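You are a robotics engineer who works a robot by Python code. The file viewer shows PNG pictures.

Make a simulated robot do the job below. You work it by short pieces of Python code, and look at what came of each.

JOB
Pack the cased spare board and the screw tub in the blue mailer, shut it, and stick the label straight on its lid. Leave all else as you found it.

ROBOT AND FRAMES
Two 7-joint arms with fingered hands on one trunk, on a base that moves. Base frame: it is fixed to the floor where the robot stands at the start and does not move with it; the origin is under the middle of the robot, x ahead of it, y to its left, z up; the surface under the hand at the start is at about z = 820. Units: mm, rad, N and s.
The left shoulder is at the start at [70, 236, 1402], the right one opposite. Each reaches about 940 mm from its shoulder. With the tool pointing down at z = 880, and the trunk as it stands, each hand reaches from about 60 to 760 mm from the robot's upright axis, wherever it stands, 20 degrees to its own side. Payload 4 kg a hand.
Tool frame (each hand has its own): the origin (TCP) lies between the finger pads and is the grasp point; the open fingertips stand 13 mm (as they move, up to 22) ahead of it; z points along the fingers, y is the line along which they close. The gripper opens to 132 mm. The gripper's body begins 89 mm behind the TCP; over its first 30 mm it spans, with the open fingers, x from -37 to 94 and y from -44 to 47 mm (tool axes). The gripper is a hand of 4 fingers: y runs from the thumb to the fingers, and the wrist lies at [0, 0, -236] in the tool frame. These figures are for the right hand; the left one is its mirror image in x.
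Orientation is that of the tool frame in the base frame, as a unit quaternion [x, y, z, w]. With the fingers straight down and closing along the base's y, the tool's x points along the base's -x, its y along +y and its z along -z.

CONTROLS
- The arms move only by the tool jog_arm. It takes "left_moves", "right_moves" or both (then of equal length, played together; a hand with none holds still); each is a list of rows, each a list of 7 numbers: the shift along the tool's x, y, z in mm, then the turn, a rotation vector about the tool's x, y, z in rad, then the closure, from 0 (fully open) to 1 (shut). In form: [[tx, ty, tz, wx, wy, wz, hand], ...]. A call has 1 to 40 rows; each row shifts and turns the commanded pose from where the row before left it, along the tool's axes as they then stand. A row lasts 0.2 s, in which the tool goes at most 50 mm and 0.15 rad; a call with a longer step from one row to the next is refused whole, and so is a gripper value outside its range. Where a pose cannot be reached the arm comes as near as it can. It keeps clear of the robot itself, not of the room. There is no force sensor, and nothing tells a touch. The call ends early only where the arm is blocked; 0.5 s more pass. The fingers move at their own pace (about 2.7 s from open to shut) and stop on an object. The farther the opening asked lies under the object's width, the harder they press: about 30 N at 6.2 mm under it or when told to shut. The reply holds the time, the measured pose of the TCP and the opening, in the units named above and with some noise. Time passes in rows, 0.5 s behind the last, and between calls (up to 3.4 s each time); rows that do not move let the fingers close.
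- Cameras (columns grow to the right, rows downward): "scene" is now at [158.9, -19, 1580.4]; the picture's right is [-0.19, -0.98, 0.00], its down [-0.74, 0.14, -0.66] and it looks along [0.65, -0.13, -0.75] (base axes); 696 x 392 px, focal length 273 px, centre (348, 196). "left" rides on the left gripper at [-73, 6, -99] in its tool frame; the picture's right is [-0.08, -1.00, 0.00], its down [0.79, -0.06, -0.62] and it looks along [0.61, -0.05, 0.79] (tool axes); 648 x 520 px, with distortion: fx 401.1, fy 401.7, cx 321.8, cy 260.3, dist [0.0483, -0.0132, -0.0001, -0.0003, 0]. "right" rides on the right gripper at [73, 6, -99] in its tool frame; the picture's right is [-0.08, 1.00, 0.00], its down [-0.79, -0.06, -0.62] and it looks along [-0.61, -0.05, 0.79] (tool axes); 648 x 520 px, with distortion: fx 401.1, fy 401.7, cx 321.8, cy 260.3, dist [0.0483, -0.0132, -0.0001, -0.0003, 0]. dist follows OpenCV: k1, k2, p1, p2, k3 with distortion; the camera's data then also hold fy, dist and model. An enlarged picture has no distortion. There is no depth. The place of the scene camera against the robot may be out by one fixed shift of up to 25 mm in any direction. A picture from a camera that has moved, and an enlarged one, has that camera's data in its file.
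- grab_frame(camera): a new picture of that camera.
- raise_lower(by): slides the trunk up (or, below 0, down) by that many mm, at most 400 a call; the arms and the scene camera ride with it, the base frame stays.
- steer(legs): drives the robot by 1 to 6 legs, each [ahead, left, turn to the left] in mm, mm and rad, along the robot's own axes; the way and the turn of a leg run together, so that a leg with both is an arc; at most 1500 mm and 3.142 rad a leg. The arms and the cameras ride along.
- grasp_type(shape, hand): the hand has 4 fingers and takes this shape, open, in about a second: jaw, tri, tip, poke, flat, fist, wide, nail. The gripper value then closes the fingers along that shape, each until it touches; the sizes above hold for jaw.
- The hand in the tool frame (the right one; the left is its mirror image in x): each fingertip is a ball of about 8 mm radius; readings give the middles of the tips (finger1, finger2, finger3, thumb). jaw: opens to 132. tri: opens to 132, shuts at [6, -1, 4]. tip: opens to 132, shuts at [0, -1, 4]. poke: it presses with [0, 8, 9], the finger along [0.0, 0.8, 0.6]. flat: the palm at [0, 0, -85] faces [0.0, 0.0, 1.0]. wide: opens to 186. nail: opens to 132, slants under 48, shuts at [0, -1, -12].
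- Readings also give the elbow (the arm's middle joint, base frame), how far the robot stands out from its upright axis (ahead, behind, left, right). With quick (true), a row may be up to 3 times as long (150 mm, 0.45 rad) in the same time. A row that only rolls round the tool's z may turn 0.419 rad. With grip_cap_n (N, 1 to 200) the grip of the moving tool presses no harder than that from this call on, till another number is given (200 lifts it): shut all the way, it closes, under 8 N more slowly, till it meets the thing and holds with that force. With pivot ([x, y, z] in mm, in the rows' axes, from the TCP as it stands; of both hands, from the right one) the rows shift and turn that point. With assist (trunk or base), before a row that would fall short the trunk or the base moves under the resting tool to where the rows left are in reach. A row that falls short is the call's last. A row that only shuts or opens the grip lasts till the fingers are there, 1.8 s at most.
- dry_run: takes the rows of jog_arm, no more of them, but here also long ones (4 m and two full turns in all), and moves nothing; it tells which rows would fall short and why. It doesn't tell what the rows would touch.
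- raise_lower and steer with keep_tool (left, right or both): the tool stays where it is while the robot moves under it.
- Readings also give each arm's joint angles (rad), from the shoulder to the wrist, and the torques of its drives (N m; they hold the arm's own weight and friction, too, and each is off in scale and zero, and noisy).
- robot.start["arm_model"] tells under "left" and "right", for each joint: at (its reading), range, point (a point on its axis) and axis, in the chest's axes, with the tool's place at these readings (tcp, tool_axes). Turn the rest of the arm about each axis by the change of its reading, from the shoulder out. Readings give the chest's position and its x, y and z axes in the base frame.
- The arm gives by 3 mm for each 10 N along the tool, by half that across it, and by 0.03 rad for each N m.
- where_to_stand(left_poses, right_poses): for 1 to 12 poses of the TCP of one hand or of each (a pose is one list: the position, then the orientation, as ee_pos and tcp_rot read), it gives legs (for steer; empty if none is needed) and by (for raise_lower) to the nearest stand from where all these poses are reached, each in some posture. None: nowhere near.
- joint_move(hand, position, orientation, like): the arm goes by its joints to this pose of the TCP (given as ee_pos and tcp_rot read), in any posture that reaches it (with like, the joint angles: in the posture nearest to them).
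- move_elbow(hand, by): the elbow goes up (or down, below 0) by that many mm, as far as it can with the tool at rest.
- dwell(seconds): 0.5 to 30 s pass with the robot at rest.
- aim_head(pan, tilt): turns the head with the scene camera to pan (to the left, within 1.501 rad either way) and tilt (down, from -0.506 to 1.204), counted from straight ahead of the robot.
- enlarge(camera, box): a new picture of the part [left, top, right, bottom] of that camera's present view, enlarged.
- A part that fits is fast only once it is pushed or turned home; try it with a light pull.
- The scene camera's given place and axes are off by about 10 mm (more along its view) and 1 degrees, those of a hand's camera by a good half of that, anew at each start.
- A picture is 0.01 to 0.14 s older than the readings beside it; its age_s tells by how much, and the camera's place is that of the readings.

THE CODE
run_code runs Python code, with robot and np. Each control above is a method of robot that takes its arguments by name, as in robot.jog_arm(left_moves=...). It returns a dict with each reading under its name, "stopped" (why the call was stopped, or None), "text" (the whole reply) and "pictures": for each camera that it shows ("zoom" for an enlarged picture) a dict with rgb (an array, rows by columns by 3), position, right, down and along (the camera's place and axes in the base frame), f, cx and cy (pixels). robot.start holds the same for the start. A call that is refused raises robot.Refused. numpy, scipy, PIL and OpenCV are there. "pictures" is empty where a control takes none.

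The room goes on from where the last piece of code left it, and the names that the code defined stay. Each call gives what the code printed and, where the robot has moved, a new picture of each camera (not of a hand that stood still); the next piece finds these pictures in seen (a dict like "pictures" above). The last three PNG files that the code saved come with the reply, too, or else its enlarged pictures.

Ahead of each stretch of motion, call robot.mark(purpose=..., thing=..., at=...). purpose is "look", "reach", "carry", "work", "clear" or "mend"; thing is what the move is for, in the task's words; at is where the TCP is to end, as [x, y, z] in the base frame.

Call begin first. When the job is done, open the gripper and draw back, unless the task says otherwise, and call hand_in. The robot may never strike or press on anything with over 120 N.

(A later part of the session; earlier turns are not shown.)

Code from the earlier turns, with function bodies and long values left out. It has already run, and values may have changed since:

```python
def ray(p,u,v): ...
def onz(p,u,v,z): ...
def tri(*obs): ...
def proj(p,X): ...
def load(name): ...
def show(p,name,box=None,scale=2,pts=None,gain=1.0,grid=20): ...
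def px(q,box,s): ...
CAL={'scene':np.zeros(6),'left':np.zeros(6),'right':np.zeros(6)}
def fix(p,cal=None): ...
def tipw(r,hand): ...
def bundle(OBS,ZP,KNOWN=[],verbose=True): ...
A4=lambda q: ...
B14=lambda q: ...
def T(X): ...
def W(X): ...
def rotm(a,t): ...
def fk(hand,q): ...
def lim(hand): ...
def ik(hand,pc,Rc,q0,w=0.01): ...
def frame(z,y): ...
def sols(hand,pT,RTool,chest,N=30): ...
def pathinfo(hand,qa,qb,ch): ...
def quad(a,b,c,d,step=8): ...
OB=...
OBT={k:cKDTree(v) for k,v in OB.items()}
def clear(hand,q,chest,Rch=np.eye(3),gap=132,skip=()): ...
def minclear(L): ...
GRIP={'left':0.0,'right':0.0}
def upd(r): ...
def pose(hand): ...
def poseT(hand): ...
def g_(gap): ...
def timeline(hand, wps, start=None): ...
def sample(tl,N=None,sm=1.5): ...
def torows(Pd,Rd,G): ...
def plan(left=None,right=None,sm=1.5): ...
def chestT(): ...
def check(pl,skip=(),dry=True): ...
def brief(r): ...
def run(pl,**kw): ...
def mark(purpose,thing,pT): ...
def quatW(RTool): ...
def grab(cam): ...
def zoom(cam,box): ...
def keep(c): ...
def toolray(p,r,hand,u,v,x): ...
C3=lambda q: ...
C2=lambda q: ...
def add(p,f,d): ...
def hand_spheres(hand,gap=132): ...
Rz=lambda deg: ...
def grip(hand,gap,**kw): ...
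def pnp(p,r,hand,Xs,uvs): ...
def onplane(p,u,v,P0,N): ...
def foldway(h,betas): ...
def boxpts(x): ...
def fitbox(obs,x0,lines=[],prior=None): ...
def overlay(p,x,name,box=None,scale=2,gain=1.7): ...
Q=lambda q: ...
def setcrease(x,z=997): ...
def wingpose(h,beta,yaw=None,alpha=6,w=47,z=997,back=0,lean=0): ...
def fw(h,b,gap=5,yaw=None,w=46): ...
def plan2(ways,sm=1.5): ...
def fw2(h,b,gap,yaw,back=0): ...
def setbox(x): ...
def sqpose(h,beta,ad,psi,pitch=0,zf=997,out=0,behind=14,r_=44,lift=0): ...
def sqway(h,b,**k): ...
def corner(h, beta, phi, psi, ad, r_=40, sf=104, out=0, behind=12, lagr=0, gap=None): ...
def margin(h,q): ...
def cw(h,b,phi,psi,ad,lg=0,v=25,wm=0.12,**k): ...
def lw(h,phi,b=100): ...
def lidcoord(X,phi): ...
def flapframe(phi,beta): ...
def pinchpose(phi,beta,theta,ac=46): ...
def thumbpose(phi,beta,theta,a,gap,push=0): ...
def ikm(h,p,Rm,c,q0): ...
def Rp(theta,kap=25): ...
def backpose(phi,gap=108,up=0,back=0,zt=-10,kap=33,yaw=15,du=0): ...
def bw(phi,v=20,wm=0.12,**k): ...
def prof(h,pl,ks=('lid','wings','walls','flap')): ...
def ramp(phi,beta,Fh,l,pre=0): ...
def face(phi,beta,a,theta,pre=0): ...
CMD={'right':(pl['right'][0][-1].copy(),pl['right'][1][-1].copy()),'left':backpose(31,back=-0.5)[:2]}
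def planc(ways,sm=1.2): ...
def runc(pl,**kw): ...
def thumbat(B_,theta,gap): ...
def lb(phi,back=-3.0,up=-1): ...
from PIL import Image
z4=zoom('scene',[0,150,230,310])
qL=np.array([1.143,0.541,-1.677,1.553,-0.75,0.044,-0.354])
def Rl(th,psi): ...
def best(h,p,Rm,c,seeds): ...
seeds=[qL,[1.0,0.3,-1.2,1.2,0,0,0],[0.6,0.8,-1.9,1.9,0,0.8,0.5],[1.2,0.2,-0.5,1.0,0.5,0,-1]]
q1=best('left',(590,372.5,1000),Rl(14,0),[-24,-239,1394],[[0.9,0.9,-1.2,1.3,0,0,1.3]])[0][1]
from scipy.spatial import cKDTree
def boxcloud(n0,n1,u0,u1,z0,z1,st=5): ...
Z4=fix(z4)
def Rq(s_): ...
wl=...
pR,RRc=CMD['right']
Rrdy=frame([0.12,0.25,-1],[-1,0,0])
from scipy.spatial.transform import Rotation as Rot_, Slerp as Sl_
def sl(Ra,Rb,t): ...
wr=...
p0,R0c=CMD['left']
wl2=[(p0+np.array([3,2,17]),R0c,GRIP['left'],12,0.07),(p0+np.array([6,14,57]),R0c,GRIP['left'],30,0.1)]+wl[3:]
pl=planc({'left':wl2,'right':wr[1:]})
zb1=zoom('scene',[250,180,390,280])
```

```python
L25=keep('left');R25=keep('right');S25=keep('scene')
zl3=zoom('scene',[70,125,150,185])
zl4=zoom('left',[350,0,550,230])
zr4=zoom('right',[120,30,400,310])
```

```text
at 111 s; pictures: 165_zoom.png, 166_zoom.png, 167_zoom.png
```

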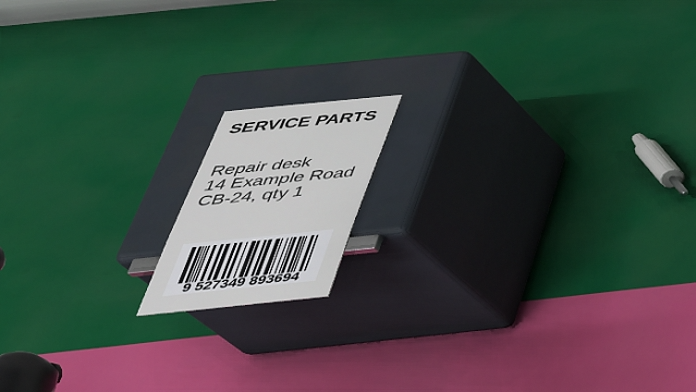

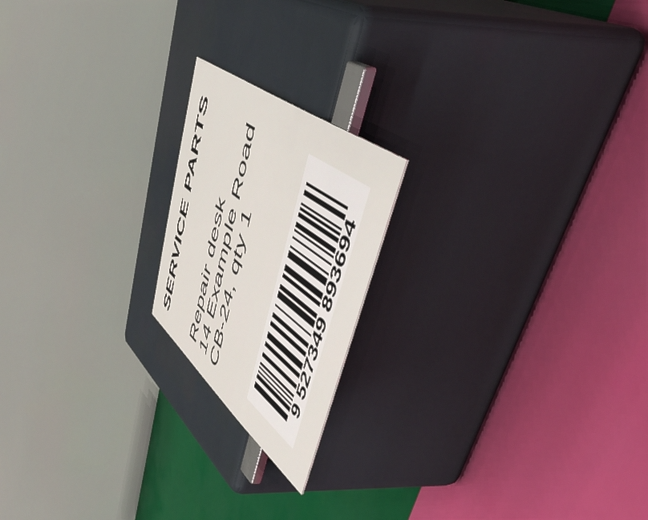

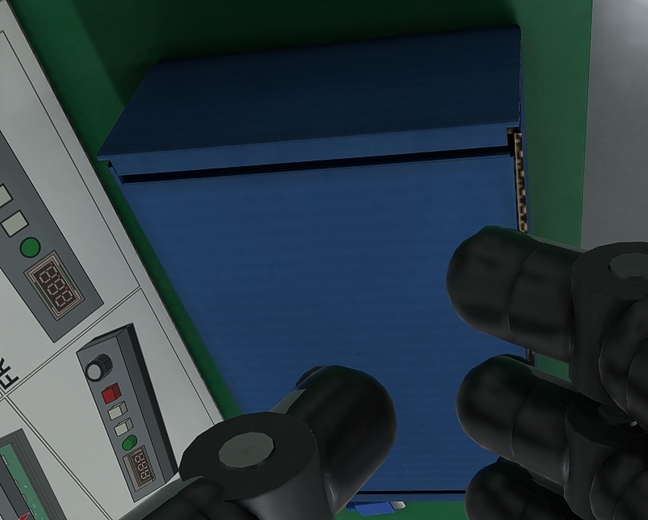

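```python
Za,Zb_=fix(zl3),fix(zl4)
pa={'FL':(136,316),'FR':(328,297),'BR':(402,95),'BL':(224,111),'barR':(378,245)}
pb={'FL':(304,493),'FR':(409,160),'BR':(198,57),'BL':(153,313),'barR':(372,67)}
for k in pa:
    X_,e=tri((Za,*pa[k]),(Zb_,*pb[k])); print(k,T(X_),e,'| onz',T(onz(Za,*pa[k],900)),T(onz(Zb_,*pb[k],900)))
Zc=fix(zb1);Zd=fix(zr4)
lid={'BL':(175,68),'BR':(479,24),'FR':(521,212),'FL':(184,268),'oBL':(158,69),'oBR':(494,20),'oFR':(540,214),'oFL':(164,276),'botFL':(188,309),'botFR':(532,251)}
for k,v in lid.items(): print(k,T(onz(Zc,*v,824 if k.startswith('bot') else 891.5)))
for k,v in {'BR':(124,184),'FR':(511,155),'oBR':(97,157),'oFR':(521,120),'botFR':(521,26),'botBR':(158,62)}.items():
    print('right cam',k,T(onz(Zd,*v,824 if k.startswith('bot') else 891.5)), (T(tri((Zc,*lid[k]),(Zd,*v))[0]) if k in lid else ''))
```

```text
FL [675.28 421.87 885.03] [2.6, 2.6] | onz [664.22 409.69 900.  ] [649.98 403.63 900.  ]
FR [666.21 336.44 892.31] [3.5, 3.5] | onz [663.44 333.26 900.  ] [649.31 331.58 900.  ]
BR [783.12 336.46 892.8 ] [3.0, 3.0] | onz [778.73 333.53 900.  ] [758.85 331.7  900.  ]
BL [787.52 416.72 890.72] [2.2, 2.2] | onz [779.59 410.11 900.  ] [760.24 404.43 900.  ]
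barR [694.15 324.63 889.92] [4.1, 4.1] | onz [689.68 320.19 900.  ] [670.22 319.9  900.  ]
BL [ 515.04 -127.52  891.5 ]
BR [ 521.14 -339.1   891.5 ]
FR [ 376.95 -343.08  891.5 ]
FL [ 370.2  -130.87  891.5 ]
oBL [ 515.87 -116.05  891.5 ]
oBR [ 522.97 -350.11  891.5 ]
oFR [ 373.88 -354.8   891.5 ]
oFL [ 366.8  -118.66  891.5 ]
botFL [ 367.61 -119.57  824.  ]
botFR [ 374.72 -354.68  824.  ]
right cam BR [ 521.97 -338.95  891.5 ] [ 521.49 -339.12  891.6 ]
right cam FR [ 377.42 -342.87  891.5 ] [ 377.2  -342.99  891.47]
right cam oBR [ 527.01 -350.61  891.5 ] [ 525.61 -350.49  890.54]
right cam oFR [ 373.69 -355.63  891.5 ] [ 373.94 -355.02  890.72]
right cam botFR [ 374.82 -354.77  824.  ] [ 374.81 -354.7   823.82]
right cam botBR [ 525.23 -351.08  824.  ]
at 111 s; pictures: none, as the robot has not moved
```

```python
LIDC=np.array([445.8,-235.2,891.5]);LIDY=1.6
setbox([520.5,-233.2,1.6,0,88.5,88,90,-0.5,-2.6])
print(T(onz(Zb_,641,34,825)),T(onz(Zb_,459,484,825)),T(onz(Za,516,326,825)),T(onz(Za,246,354,825)))
mark('reach','label',[584,373,918])
r=robot.raise_lower(by=-70);upd(r);brief(r)
zl5=zoom('left',[200,0,520,320])
zl6=zoom('scene',[40,105,140,185])
```

```text
[689.27 312.71 825.  ] [686.59 427.39 825.  ] [698.59 312.12 825.  ] [699.38 431.9  825.  ]
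left T [583.81 372.55 917.  ] z [0.98, -0.0, -0.22] y [0.22, 0.01, 0.98] gap 36.9 q [0.524, 1.272, -1.435, 1.229, 0.698, 0.073, 1.578] elbow [ 105.91  320.55 1210.2 ]
right T [ 387.4  -395.46  977.8 ] z [0.11, 0.24, -0.96] y [-0.99, 0.02, -0.11] gap 10.1 q [1.587, 0.963, -1.751, 2.307, -1.175, -0.162, -0.253] elbow [ 271.49 -742.62 1322.3 ]
stopped None t 112.6 base [125.4, -202.8, 0.674] chest [ -24.28 -237.68 1323.4 ]
at 113 s; pictures: scene, right, left, 169_zoom.png, 170_zoom.png
```

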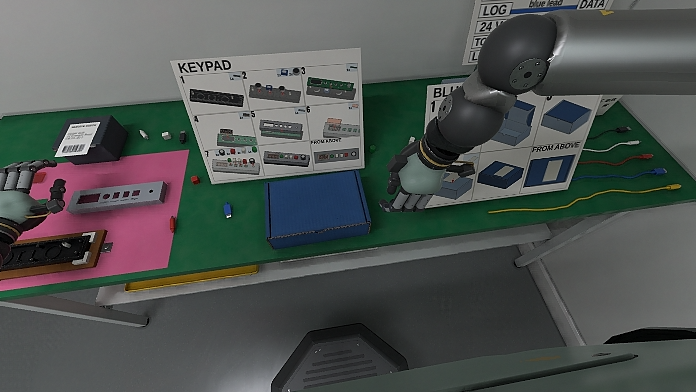

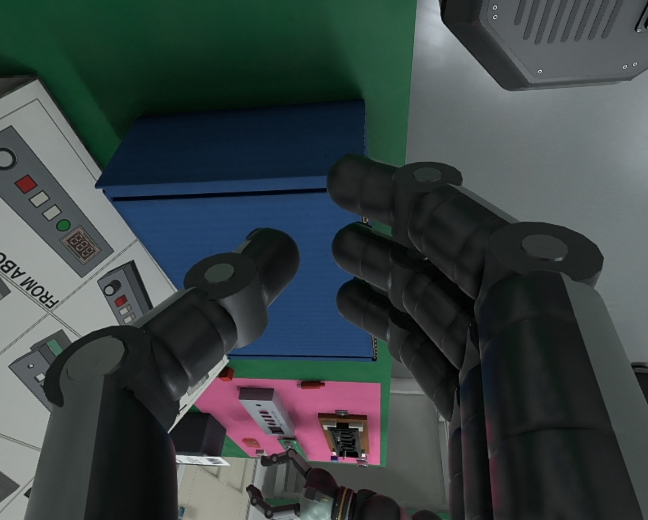

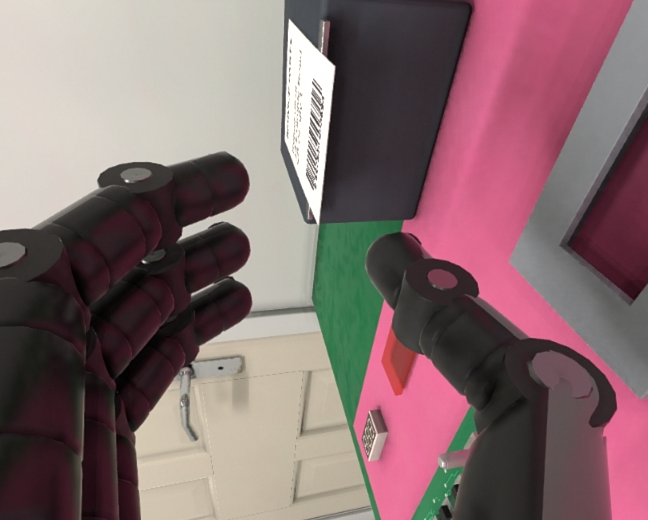

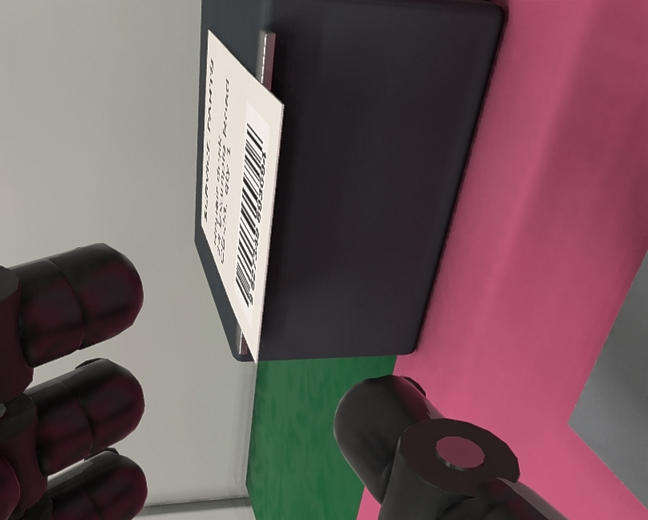

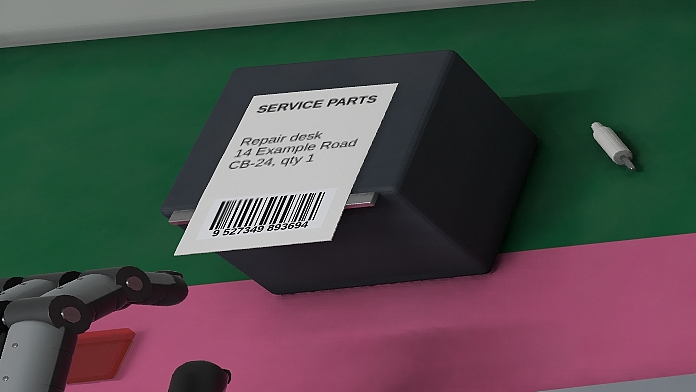

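```python
Ze=fix(zl5)
pe={'FL':(257,363),'FR':(283,105),'BR':(210,30),'BL':(202,227),'barR':(272,34),'botR':(503,12),'botL':(416,351)}
pb.update({'botR':(641,34),'botL':(459,484)})
for k in pe:
    X_,e=tri((Ze,*pe[k]),(Zb_,*pb[k])); print(k,T(X_),e)
print(CAL)
# fingertip check in left camera
Lp=fix(keep('left'))
tw=tipw(r,'left'); print([proj(Lp,t) for t in tw])
show(Lp,'lchk',box=[150,100,450,400],scale=2.5,pts=list(tw),gain=1.5)
```

```text
FL [654.99 407.18 896.54] [0.2, 0.2]
FR [655.2  333.09 895.97] [0.2, 0.2]
BR [768.58 333.3  896.04] [0.3, 0.3]
BL [766.5  407.82 897.33] [0.8, 0.8]
barR [680.21 321.53 893.96] [0.3, 0.3]
botR [691.45 313.53 822.93] [0.6, 0.6]
botL [687.63 427.65 824.21] [0.4, 0.4]
{'scene': array([ 0.02,  0.01,  0.  ,  6.15,  5.68, 28.54]), 'left': array([ 0.  , -0.01,  0.  ,  5.79, -2.27, -1.6 ]), 'right': array([-0.  , -0.  ,  0.02,  2.17, -3.67, -2.78])}
[array([[227.66, 177.12]]), array([[228.23, 243.8 ]]), array([[236.98, 297.09]]), array([[399.88, 255.01]])]
at 113 s; pictures: lchk.png
```

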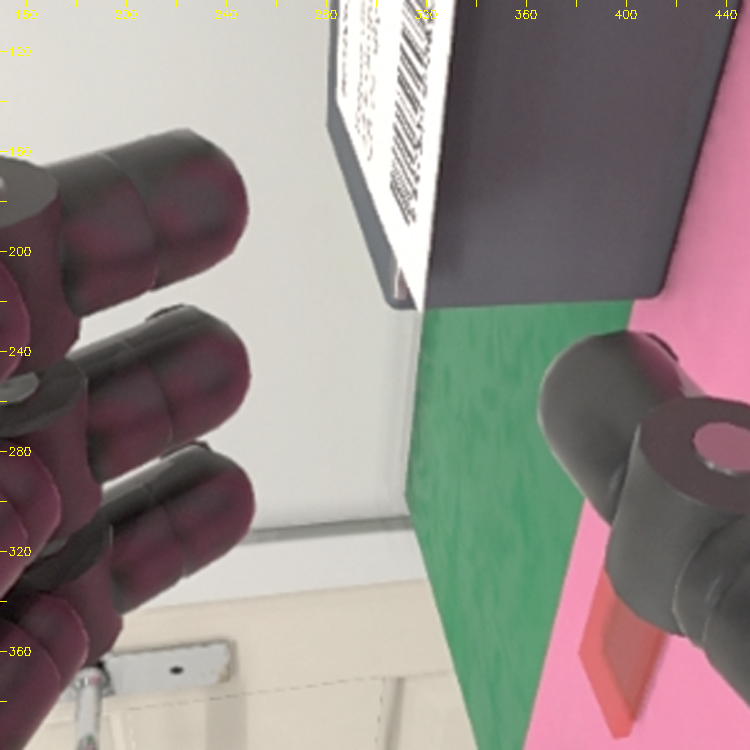

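```python
for h in ('left','right'):
    CMD[h]=tuple(np.array(x) for x in poseT(h)[:2])
print(CMD)
Rg=Rl(12,0)
tm=np.array([668,371,898.]);pg=tm-4.5*Rg[:,2]
pl=planc({'left':[(pg-np.array([30,0,-4]),Rg,g_(34),26,0.07),(pg,Rg,g_(26),12,0.07)]})
check(pl,skip=('flap','wings'),dry=False)
mark('reach','label',pg)
r=runc(pl)
L26=keep('left')
zl7=zoom('left',[200,60,460,340])
zl8=zoom('scene',[35,105,135,185])
```

```text
{'right': (array([ 387.4 , -395.46,  977.8 ]), array([[ 0.  , -0.99,  0.11],
       [-0.97,  0.02,  0.24],
       [-0.24, -0.11, -0.96]])), 'left': (array([583.81, 372.55, 917.  ]), array([[-0.  ,  0.22,  0.98],
       [ 1.  ,  0.01, -0.  ],
       [-0.01,  0.98, -0.22]]))}
left 6 rows; ik err 0.0 q [0.65, 1.0, -1.4, 0.84, 0.57, 0.2, 1.59] {'guide': 738, 'keypad': 242, 'lid': 406, 'burn': 943, 'wall': 223, 'sign': 1027, 'walls': 395, 'disp': 15, 'parts': -2, 'table': 20}
left T [664.18 371.52 898.7 ] z [0.98, -0.0, -0.21] y [0.21, -0.0, 0.98] gap 25.3 q [0.632, 1.028, -1.372, 0.883, 0.565, 0.197, 1.56] elbow [ 165.37  278.72 1160.5 ]
right T [ 387.5  -395.66  977.3 ] z [0.11, 0.24, -0.96] y [-0.99, 0.02, -0.11] gap 10.1 q [1.587, 0.963, -1.751, 2.307, -1.175, -0.162, -0.253] elbow [ 271.49 -742.62 1322.3 ]
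stopped None t 114.3 base [125.4, -202.8, 0.674] chest [ -23.7  -238.39 1323.7 ]
left joints allow a turn about the tool's z of [5.236, -6.109]
off {'right': array([ 0.1, -0.2, -0.5]), 'left': array([ 0.58,  0.52, -0.24])}
at 114 s; pictures: scene, left, 173_zoom.png, 174_zoom.png
```

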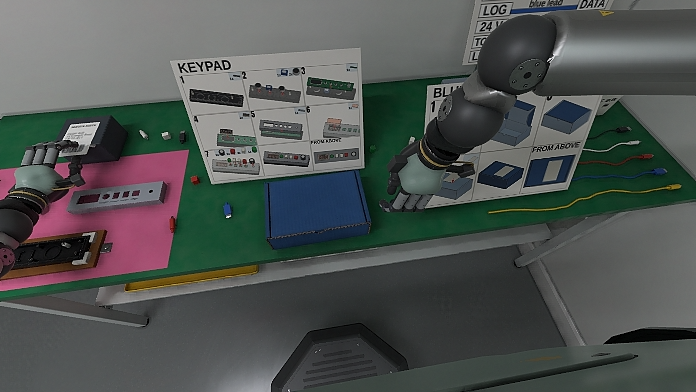

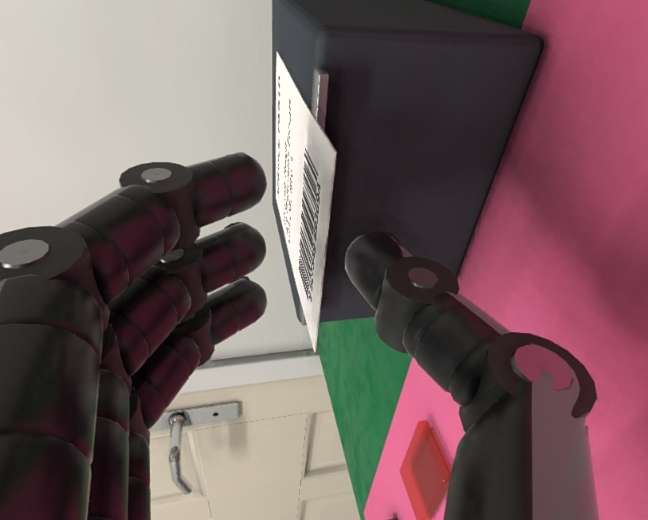

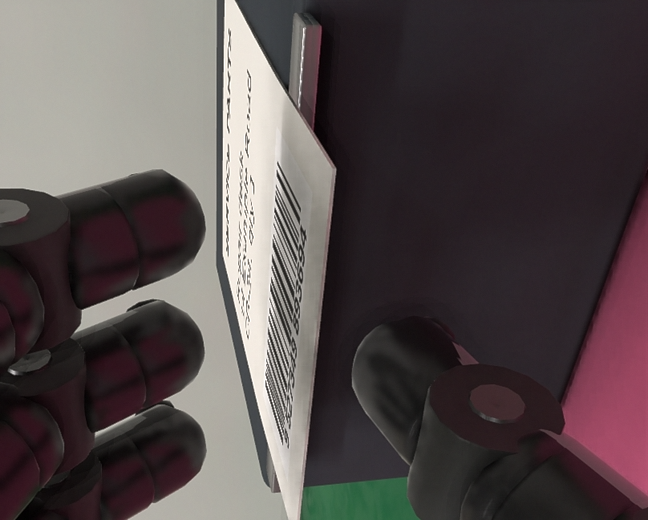

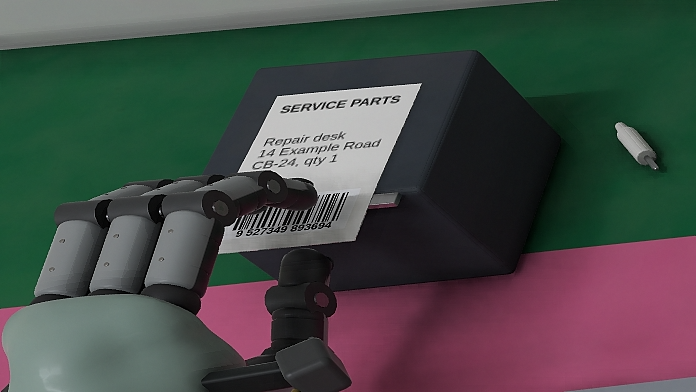

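```python
Lf=fix(L26)
pf={'FL':(316,353),'FR':(336,152),'BR':(277,52),'botR':(542,38)}
for k in pf:
    X_,e=tri((Lf,*pf[k]),(Ze,*pe[k]),(Zb_,*pb[k])); X2,e2=tri((Lf,*pf[k]),(Ze,*pe[k])); print(k,T(X_),e,T(X2),e2)
print([T(t) for t in tipw(r,'left')])
import glob
fs=sorted(glob.glob('pics/*_scene.png'))[-2:];print(fs)
a_,b_=[np.array(Image.open(f).convert('RGB')) for f in fs]
im=np.vstack([a_[165:285,0:200],b_[165:285,0:200]])
Image.fromarray(im).resize((1000,1200),Image.LANCZOS).save('cmp.png')
q=np.array(r['left_joint angles'])
print(clear('left',q,*chestT(),25,()))
```

```text
FL [562.25 357.38 931.36] [22.4, 14.8, 23.3] [487.48 296.11 941.38] [0.0, 0.0]
FR [615.1  332.7  910.27] [17.7, 8.9, 12.9] [487.48 296.11 941.38] [0.0, 0.0]
BR [733.11 333.91 906.66] [10.7, 7.0, 6.4] [487.48 296.11 941.38] [0.0, 0.0]
botR [648.04 312.69 841.18] [22.3, 6.3, 16.1] [487.48 296.11 941.38] [0.0, 0.0]
[array([673.75, 348.92, 918.22]), array([673.05, 371.62, 918.07]), array([673.16, 395.22, 918.87]), array([663.16, 371.51, 877.75])]
['pics/171_scene.png', 'pics/175_scene.png']
{'guide': 740, 'keypad': 241, 'lid': 406, 'burn': 941, 'wall': 227, 'sign': 1026, 'wings': 406, 'flap': 445, 'walls': 394, 'disp': 20, 'parts': 1, 'table': 23}
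at 114 s; pictures: cmp.png
```

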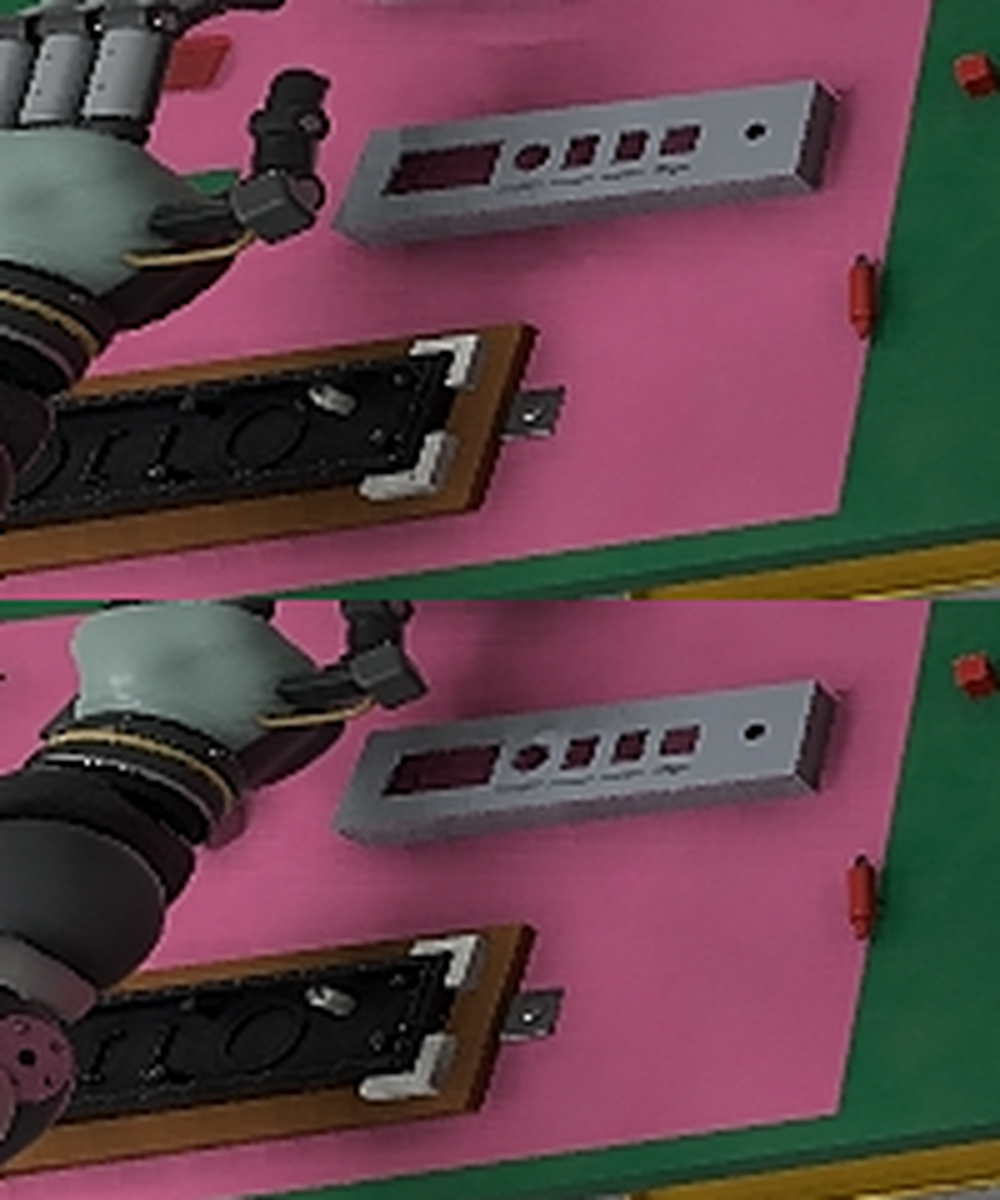

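```python
L26=keep('left');Lf=fix(L26)
for k in pf:
    X_,e=tri((Lf,*pf[k]),(Ze,*pe[k]),(Zb_,*pb[k])); X2,e2=tri((Lf,*pf[k]),(Ze,*pe[k])); print(k,T(X_),e,T(X2),e2)
Zg=fix(zl7)
X_,e=tri((Zg,335,168),(Ze,*pe['FR']),(Zb_,*pb['FR']));print(T(X_),e)
X_,e=tri((Zg,318,22),(Ze,*pe['barR']),(Zb_,*pb['barR']));print(T(X_),e)
# scene view of the thumb and finger1 for relative check
Zs=fix(zl8)
tw=tipw(r,'left')
print([proj(Zs,t) for t in tw])
print([T(onz(Zs,*uv,897)) for uv in ((355,241),(421,84),(277,96))])
```

```text
FL [658.41 409.29 894.7 ] [0.6, 1.0, 0.4] [660.28 411.04 894.37] [0.7, 0.7]
FR [657.43 333.48 894.62] [0.6, 0.8, 0.2] [660.33 334.47 893.88] [0.7, 0.7]
BR [771.25 333.85 894.96] [0.7, 0.6, 0.5] [778.38 335.27 893.95] [0.6, 0.6]
botR [691.67 313.47 822.74] [0.2, 0.7, 0.6] [692.78 313.88 821.96] [0.4, 0.4]
[657.51 333.47 894.61] [0.6, 0.8, 0.2]
[683.06 321.81 892.35] [0.8, 1.0, 0.3]
[array([[299.76, 206.26]]), array([[251.9 , 212.21]]), array([[200.79, 215.92]]), array([[311.44, 276.16]])]
[array([666.53, 336.23, 897.  ]), array([782.13, 337.25, 897.  ]), array([783.17, 413.78, 897.  ])]
at 114 s; pictures: none, as the robot has not moved
```

```python
p,Rm=CMD['left']
d=Rm.T@np.array([3.0,0,0.3])
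mark('reach','label',p+np.array([3,0,0.3]))
r=robot.jog_arm(left_moves=[[*d,0,0,0,g_(14)],[0,0,0,0,0,0,1.0]],grip_cap_n=12);upd(r);brief(r)
CMD['left']=(p+np.array([3.0,0,0.3]),Rm);GRIP['left']=1.0
print(r['left_fingertips'])
zl9=zoom('left',[200,60,460,340])
zl10=zoom('scene',[35,105,135,185])
```

```text
left T [668.01 369.91 900.3 ] z [0.98, -0.0, -0.21] y [0.21, -0.0, 0.98] gap 0.0 q [0.641, 1.019, -1.368, 0.869, 0.559, 0.202, 1.559] elbow [ 166.12  277.24 1161.5 ]
right T [ 387.03 -395.29  977.2 ] z [0.11, 0.24, -0.96] y [-0.99, 0.02, -0.11] gap 10.1 q [1.585, 0.963, -1.751, 2.307, -1.175, -0.162, -0.253] elbow [ 271.49 -742.62 1322.3 ]
stopped None t 115.7 base [125.4, -202.8, 0.674] chest [ -23.56 -238.38 1323.7 ]
left joints allow a turn about the tool's z of [5.236, -6.109]
[[-22.6, 6.2, 4.9], [0.0, 6.1, 5.4], [23.9, 6.1, 5.2], [0.1, -10.6, 4.7]]
at 116 s; pictures: scene, left, 177_zoom.png, 178_zoom.png
```

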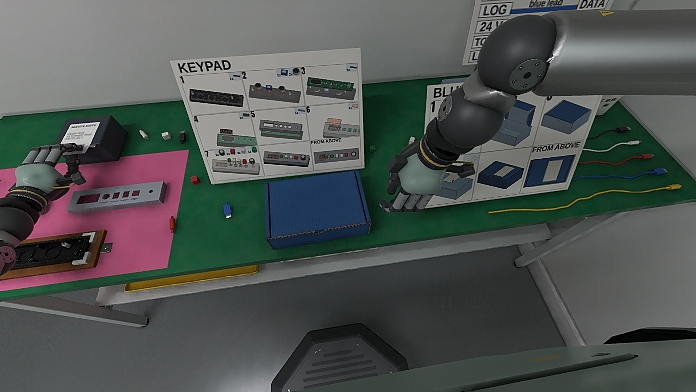

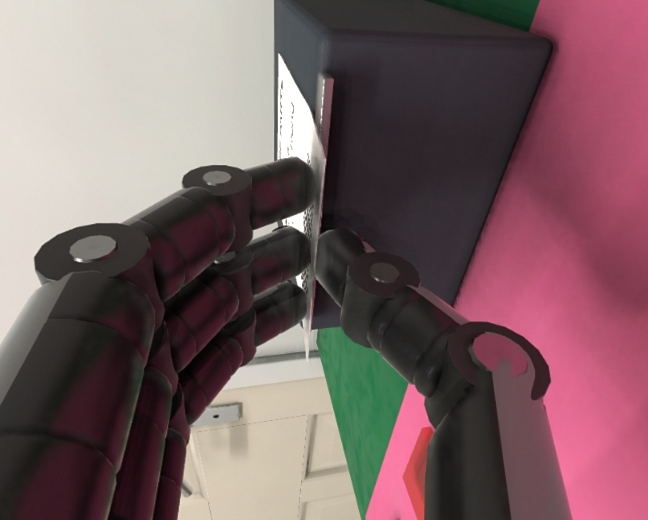

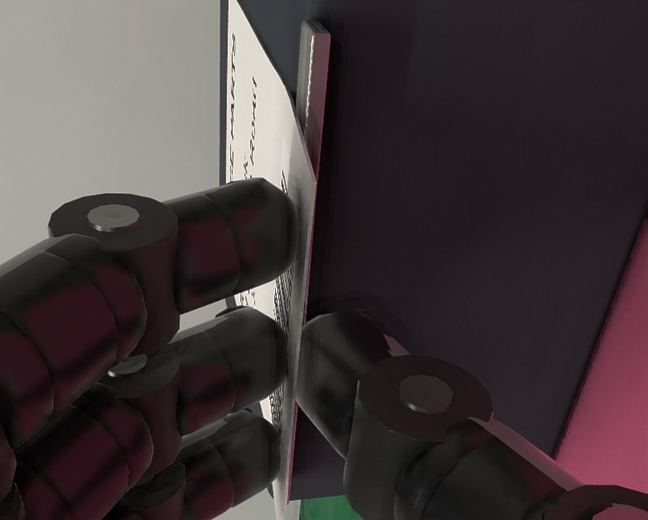

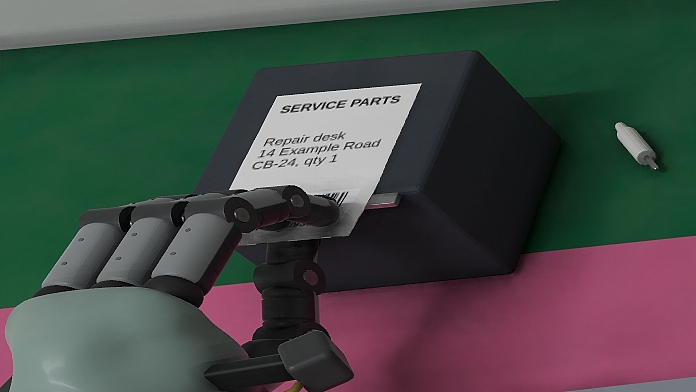

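```python
def tipwp(n,u,z,th,psi=0,cl=1.0,v=10,w=0.06):
    Rm=Rl(th,psi); return (np.array([n,u,z],float)-4.8*Rm[:,2],Rm,cl,v,w)
p,Rm=CMD['left']; print(p+4.8*Rm[:,2])
wl=[tipwp(675,371,914,22,v=7),tipwp(682,371,935,29,v=9),tipwp(688,371,958,30,v=10),tipwp(680,371,990,24,v=16)]
pl=planc({'left':wl})
check(pl,skip=('flap','wings'),dry=False)
prof('left',pl,('disp','parts'))
mark('carry','label',wl[-1][0])
r=runc(pl)
print(r['left_fingertips'])
zl11=zoom('scene',[10,80,150,190])
```

```text
[671.29 371.   898.24]
left 12 rows; ik err 0.0 q [0.93, 1.28, -1.4, 1.24, 0.06, 0.05, 1.52] {'guide': 737, 'keypad': 241, 'lid': 409, 'burn': 942, 'wall': 205, 'sign': 1021, 'walls': 397, 'disp': 7, 'parts': 4, 'table': 20}
[5, 6, 8, 8, 8, 12, 17, 24, 32, 41, 54, 68, 74]
left T [676.47 370.64 991.3 ] z [0.91, 0.0, -0.41] y [0.41, -0.0, 0.91] gap 0.0 q [0.925, 1.297, -1.405, 1.271, 0.068, 0.038, 1.522] elbow [ 137.75  325.27 1252.6 ]
right T [ 387.01 -395.15  977.6 ] z [0.11, 0.24, -0.96] y [-0.99, 0.02, -0.11] gap 10.1 q [1.581, 0.963, -1.752, 2.306, -1.171, -0.166, -0.257] elbow [ 273.08 -739.8  1322.2 ]
stopped None t 118.6 base [125.4, -202.8, 0.674] chest [ -23.86 -238.27 1324.8 ]
left joints allow a turn about the tool's z of [4.887, -1.571]
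off {'right': array([-0.39,  0.31, -0.2 ]), 'left': array([ 0.85, -0.36, -0.65])}
[[-23.4, -1.2, 1.6], [0.2, 5.7, 6.2], [22.7, -1.0, 2.7], [-0.1, -6.1, 2.2]]
at 119 s; pictures: scene, left, 181_zoom.png
```

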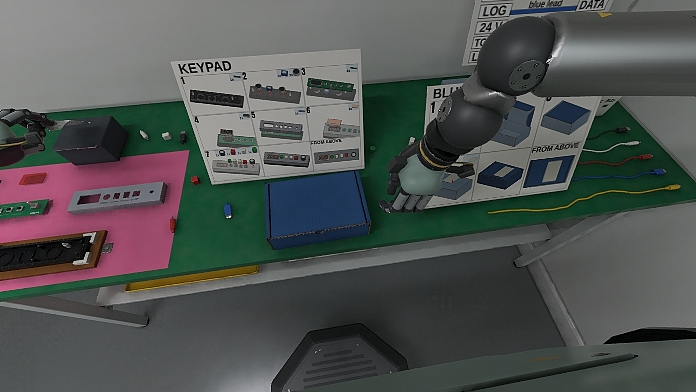

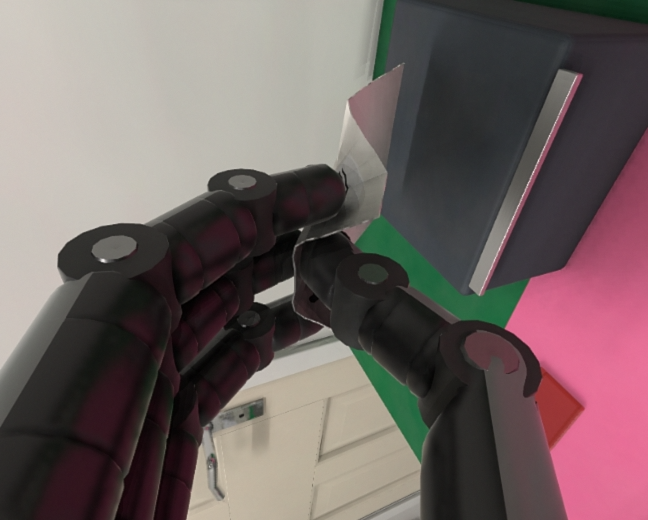

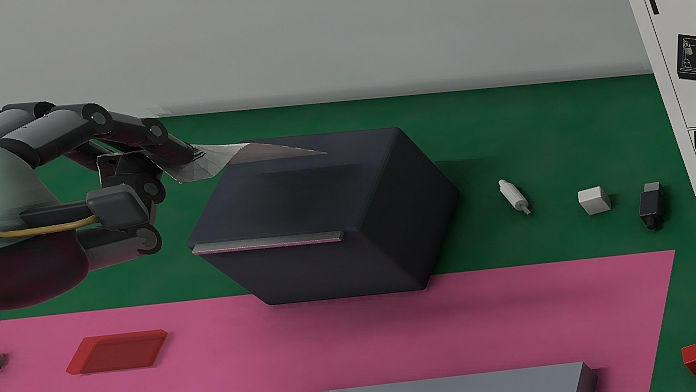

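```python
zl12=zoom('left',[240,40,440,360])
zl13=zoom('scene',[15,100,85,140])
show(zl12,'l12',scale=2,gain=1.8)
show(zl13,'l13',scale=2,gain=1.8)
```

```text
at 119 s; pictures: l12.png, l13.png
```

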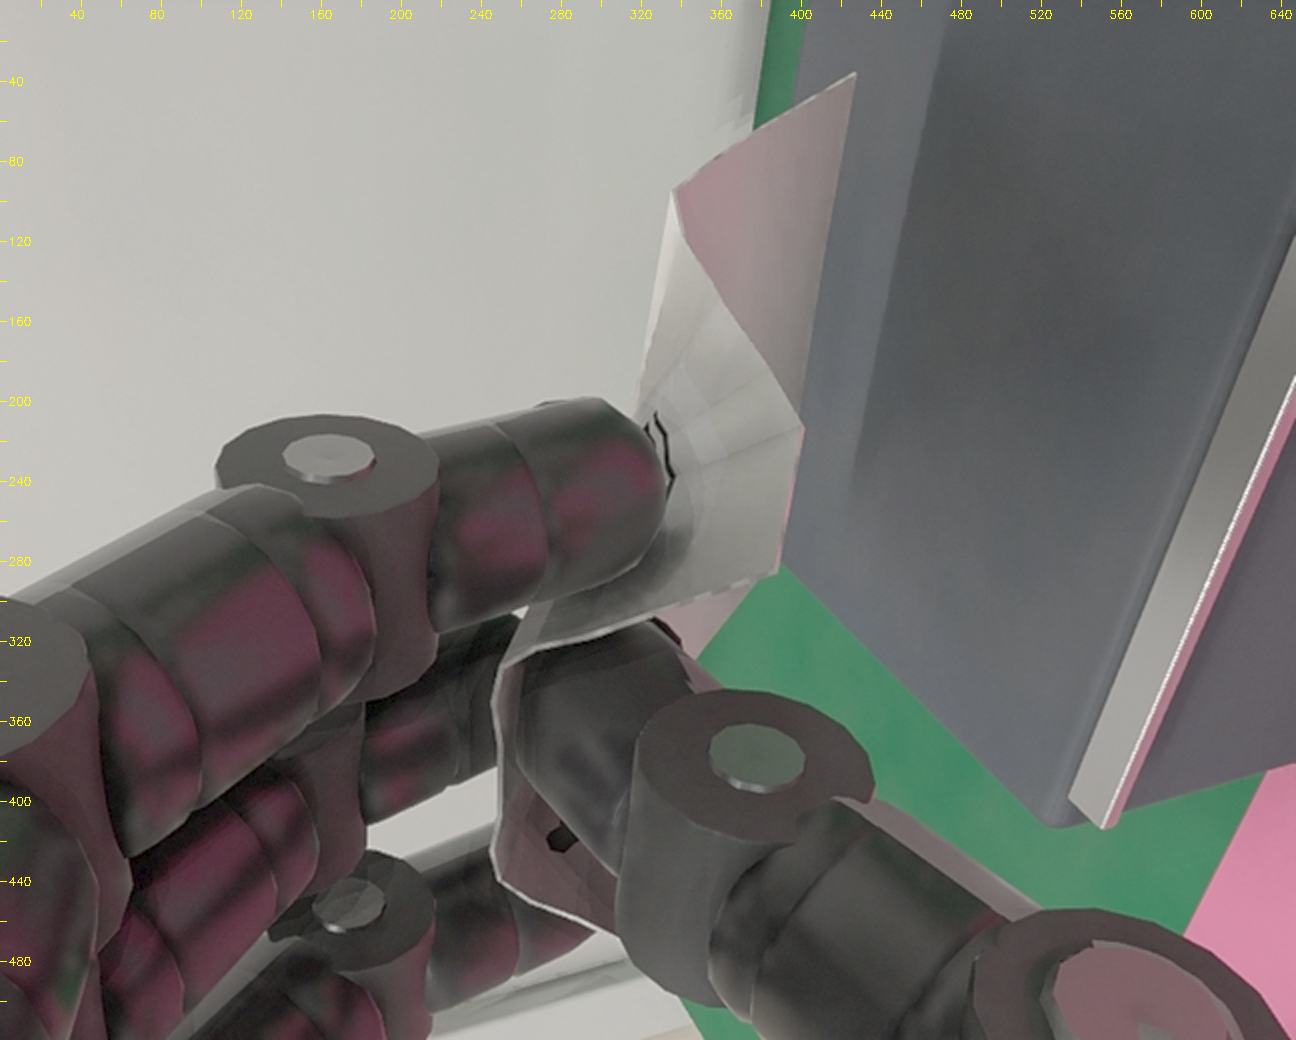

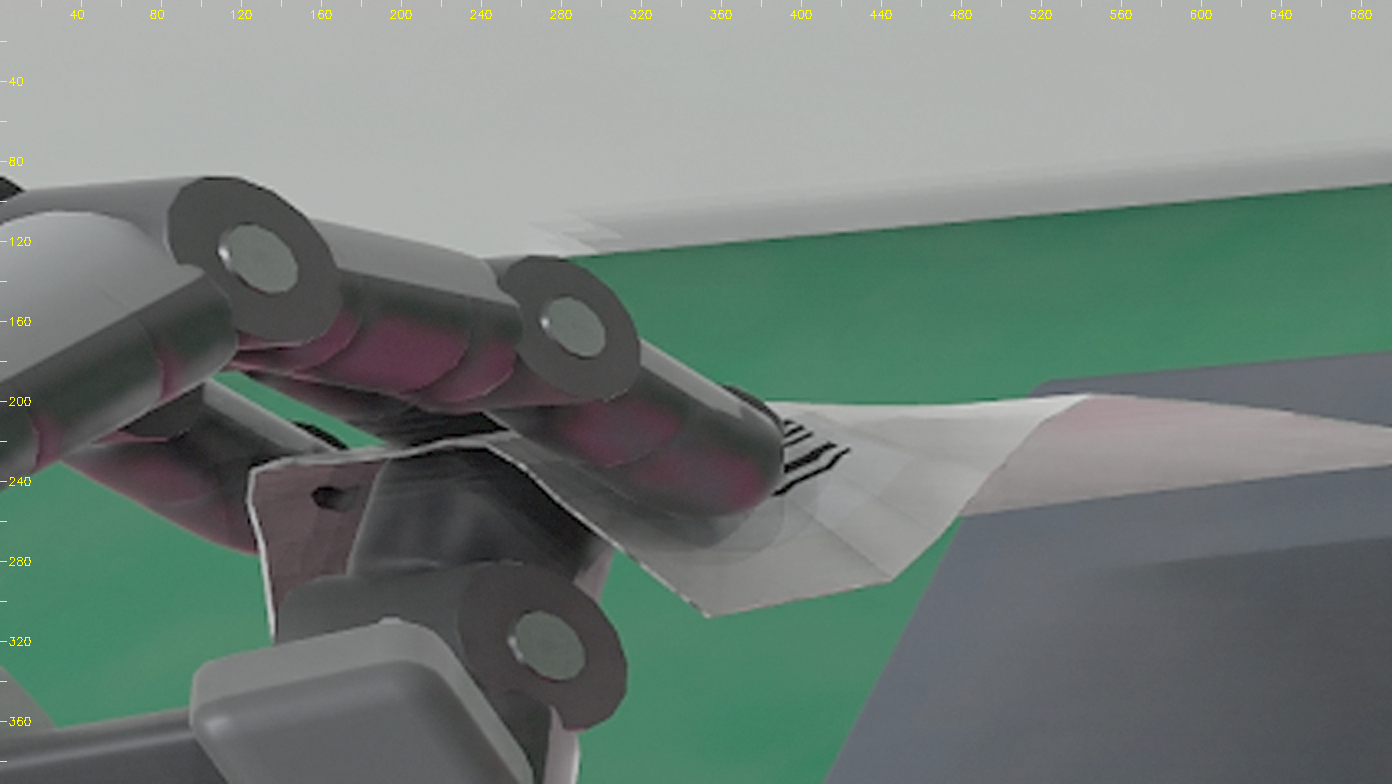

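```python
Z1_,Z2_,Z3_=fix(zl12),fix(zl11),fix(zl13)
pT,RT_=poseT('left')[:2]
def intool(X_): return RT_.T@(T(X_)-pT)
for nm,a,b in (('BR',(Z1_,427,36),(Z2_,326,153)),('FR',(Z1_,389,285),(Z3_,353,307)),('R1',(Z1_,401,213),(Z3_,446,289)),('Fm',(Z1_,252,332),(Z3_,243,221)),('Fm2',(Z1_,248,438),(Z3_,126,233))):
    X_,e=tri(a,b);print(nm,T(X_),intool(X_),e)
wl=[tipwp(610,335,1003,23,v=34),tipwp(480,150,1003,22,v=46),tipwp(415,-80,992,21,v=46),tipwp(401,-236,975,20,v=34)]
pl=planc({'left':wl})
check(pl,skip=('flap','wings'),dry=True)
```

```text
BR [753.83 334.32 917.17] [-36.45 -36.13 100.82] [4.3, 4.3]
FR [675.   359.57 970.8 ] [-11.11 -19.3    7.  ] [4.2, 4.2]
R1 [688.46 351.78 961.69] [-18.92 -22.12  23.  ] [4.2, 4.2]
Fm [696.84 382.23 985.35] [11.59  2.83 21.04] [0.8, 0.8]
Fm2 [694.41 409.49 986.22] [38.85  2.58 18.48] [2.1, 2.1]
left 19 rows; ik err 0.0 q [-0.08, 0.13, -1.3, 2.11, 1.44, -0.39, -0.43] {'guide': 249, 'keypad': 181, 'lid': 52, 'burn': 481, 'wall': 213, 'sign': 614, 'walls': 51, 'disp': 74, 'parts': 94, 'table': 106}
every row is in reach
left fingertips at the last pose, as now bent (base frame): [[472.0, 42.0, 974.0], [463.0, 63.0, 979.0], [444.0, 78.0, 974.0], [457.0, 59.0, 969.0]]
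at 119 s; pictures: scene
```

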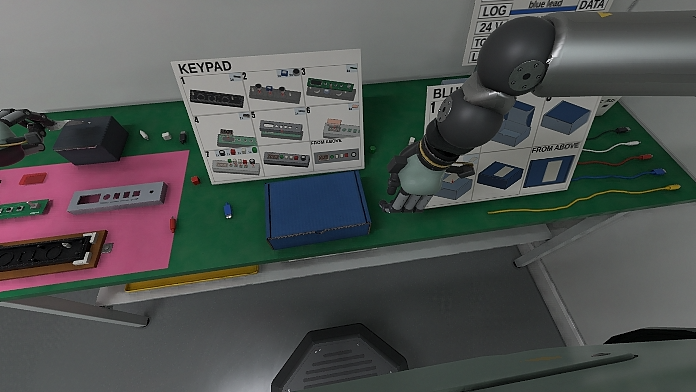

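```python
wl=[tipwp(612,335,1006,21,v=32),tipwp(485,150,1008,17,0.5,v=44),tipwp(422,-80,998,15,1.2,v=44),tipwp(411,-236,982,14,1.6,v=30)]
pl=planc({'left':wl+[tipwp(411,-236,935,14,1.6,v=30),tipwp(350,-236,940,14,1.6,v=30)]})
check(pl,skip=('flap','wings'),dry=True)
pl=planc({'left':wl})
mark('carry','label',wl[-1][0])
r=runc(pl)
print(r['left_fingertips'])
zl14=zoom('scene',[245,160,385,270])
```

```text
left 24 rows; ik err 0.0 q [-0.18, 0.18, -1.39, 1.98, 1.44, -0.13, -0.22] {'guide': 234, 'keypad': 180, 'lid': 16, 'burn': 474, 'wall': 213, 'sign': 608, 'walls': 13, 'disp': 74, 'parts': 96, 'table': 61}
every row is in reach
left fingertips at the last pose, as now bent (base frame): [[432.0, 10.0, 938.0], [422.0, 32.0, 944.0], [404.0, 46.0, 938.0], [417.0, 27.0, 933.0]]
left T [ 405.42 -237.21  981.9 ] z [0.97, 0.02, -0.25] y [0.25, 0.0, 0.97] gap 0.0 q [-0.267, 0.066, -1.126, 2.082, 1.182, -0.188, -0.401] elbow [-40.24 -10.07 984.8 ]
right T [ 386.48 -396.64  977.  ] z [0.11, 0.24, -0.96] y [-0.99, 0.02, -0.11] gap 10.1 q [1.583, 0.96, -1.752, 2.302, -1.173, -0.164, -0.257] elbow [ 269.21 -740.19 1320.2 ]
stopped None t 123.6 base [125.4, -202.8, 0.674] chest [ -25.8  -239.93 1323.9 ]
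left joints allow a turn about the tool's z of [2.618, -2.793]
off {'right': array([-0.93, -1.18, -0.8 ]), 'left': array([-0.92, -1.08, -1.26])}
[[-23.4, -2.3, 1.6], [0.8, 5.9, 5.0], [23.5, -2.6, 2.2], [-0.3, -5.6, 3.2]]
at 124 s; pictures: scene, left, 189_zoom.png
```

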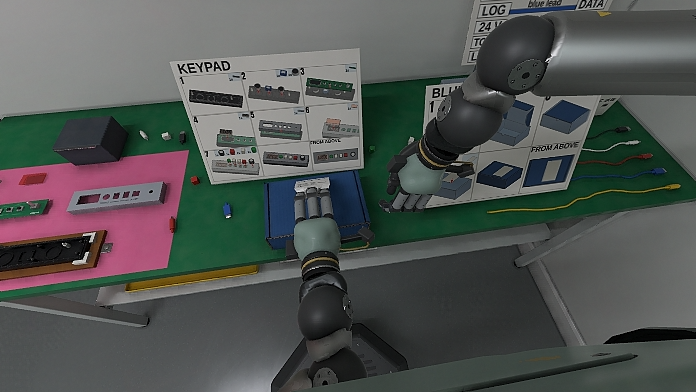

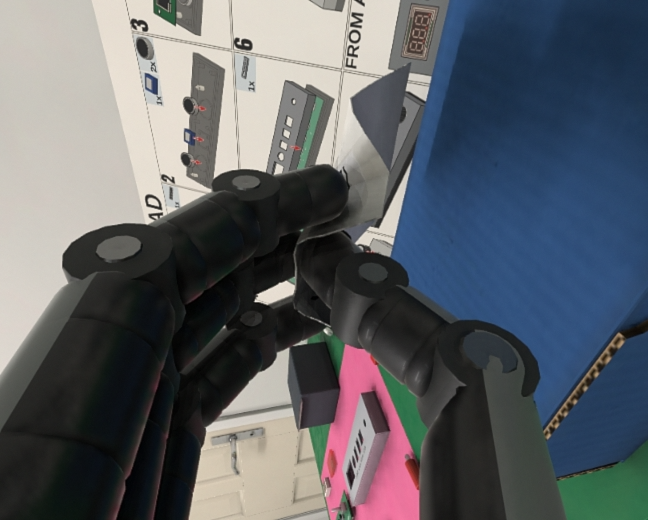

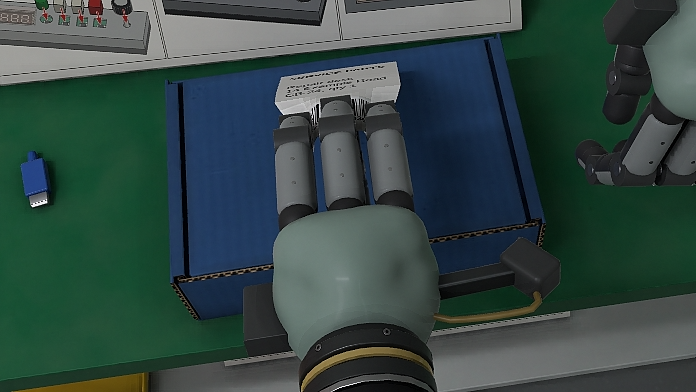

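```python
zs15=zoom('scene',[282,165,346,205])
rr=grab('right')
Image.fromarray(rr['rgb']).save('rr.png')
zr15=zoom('right',[40,230,300,480])
show(zs15,'s15',scale=2,gain=1.2)
show(zr15,'r15',scale=2,gain=1.6)
```

```text
at 124 s; pictures: rr.png, s15.png, r15.png
```

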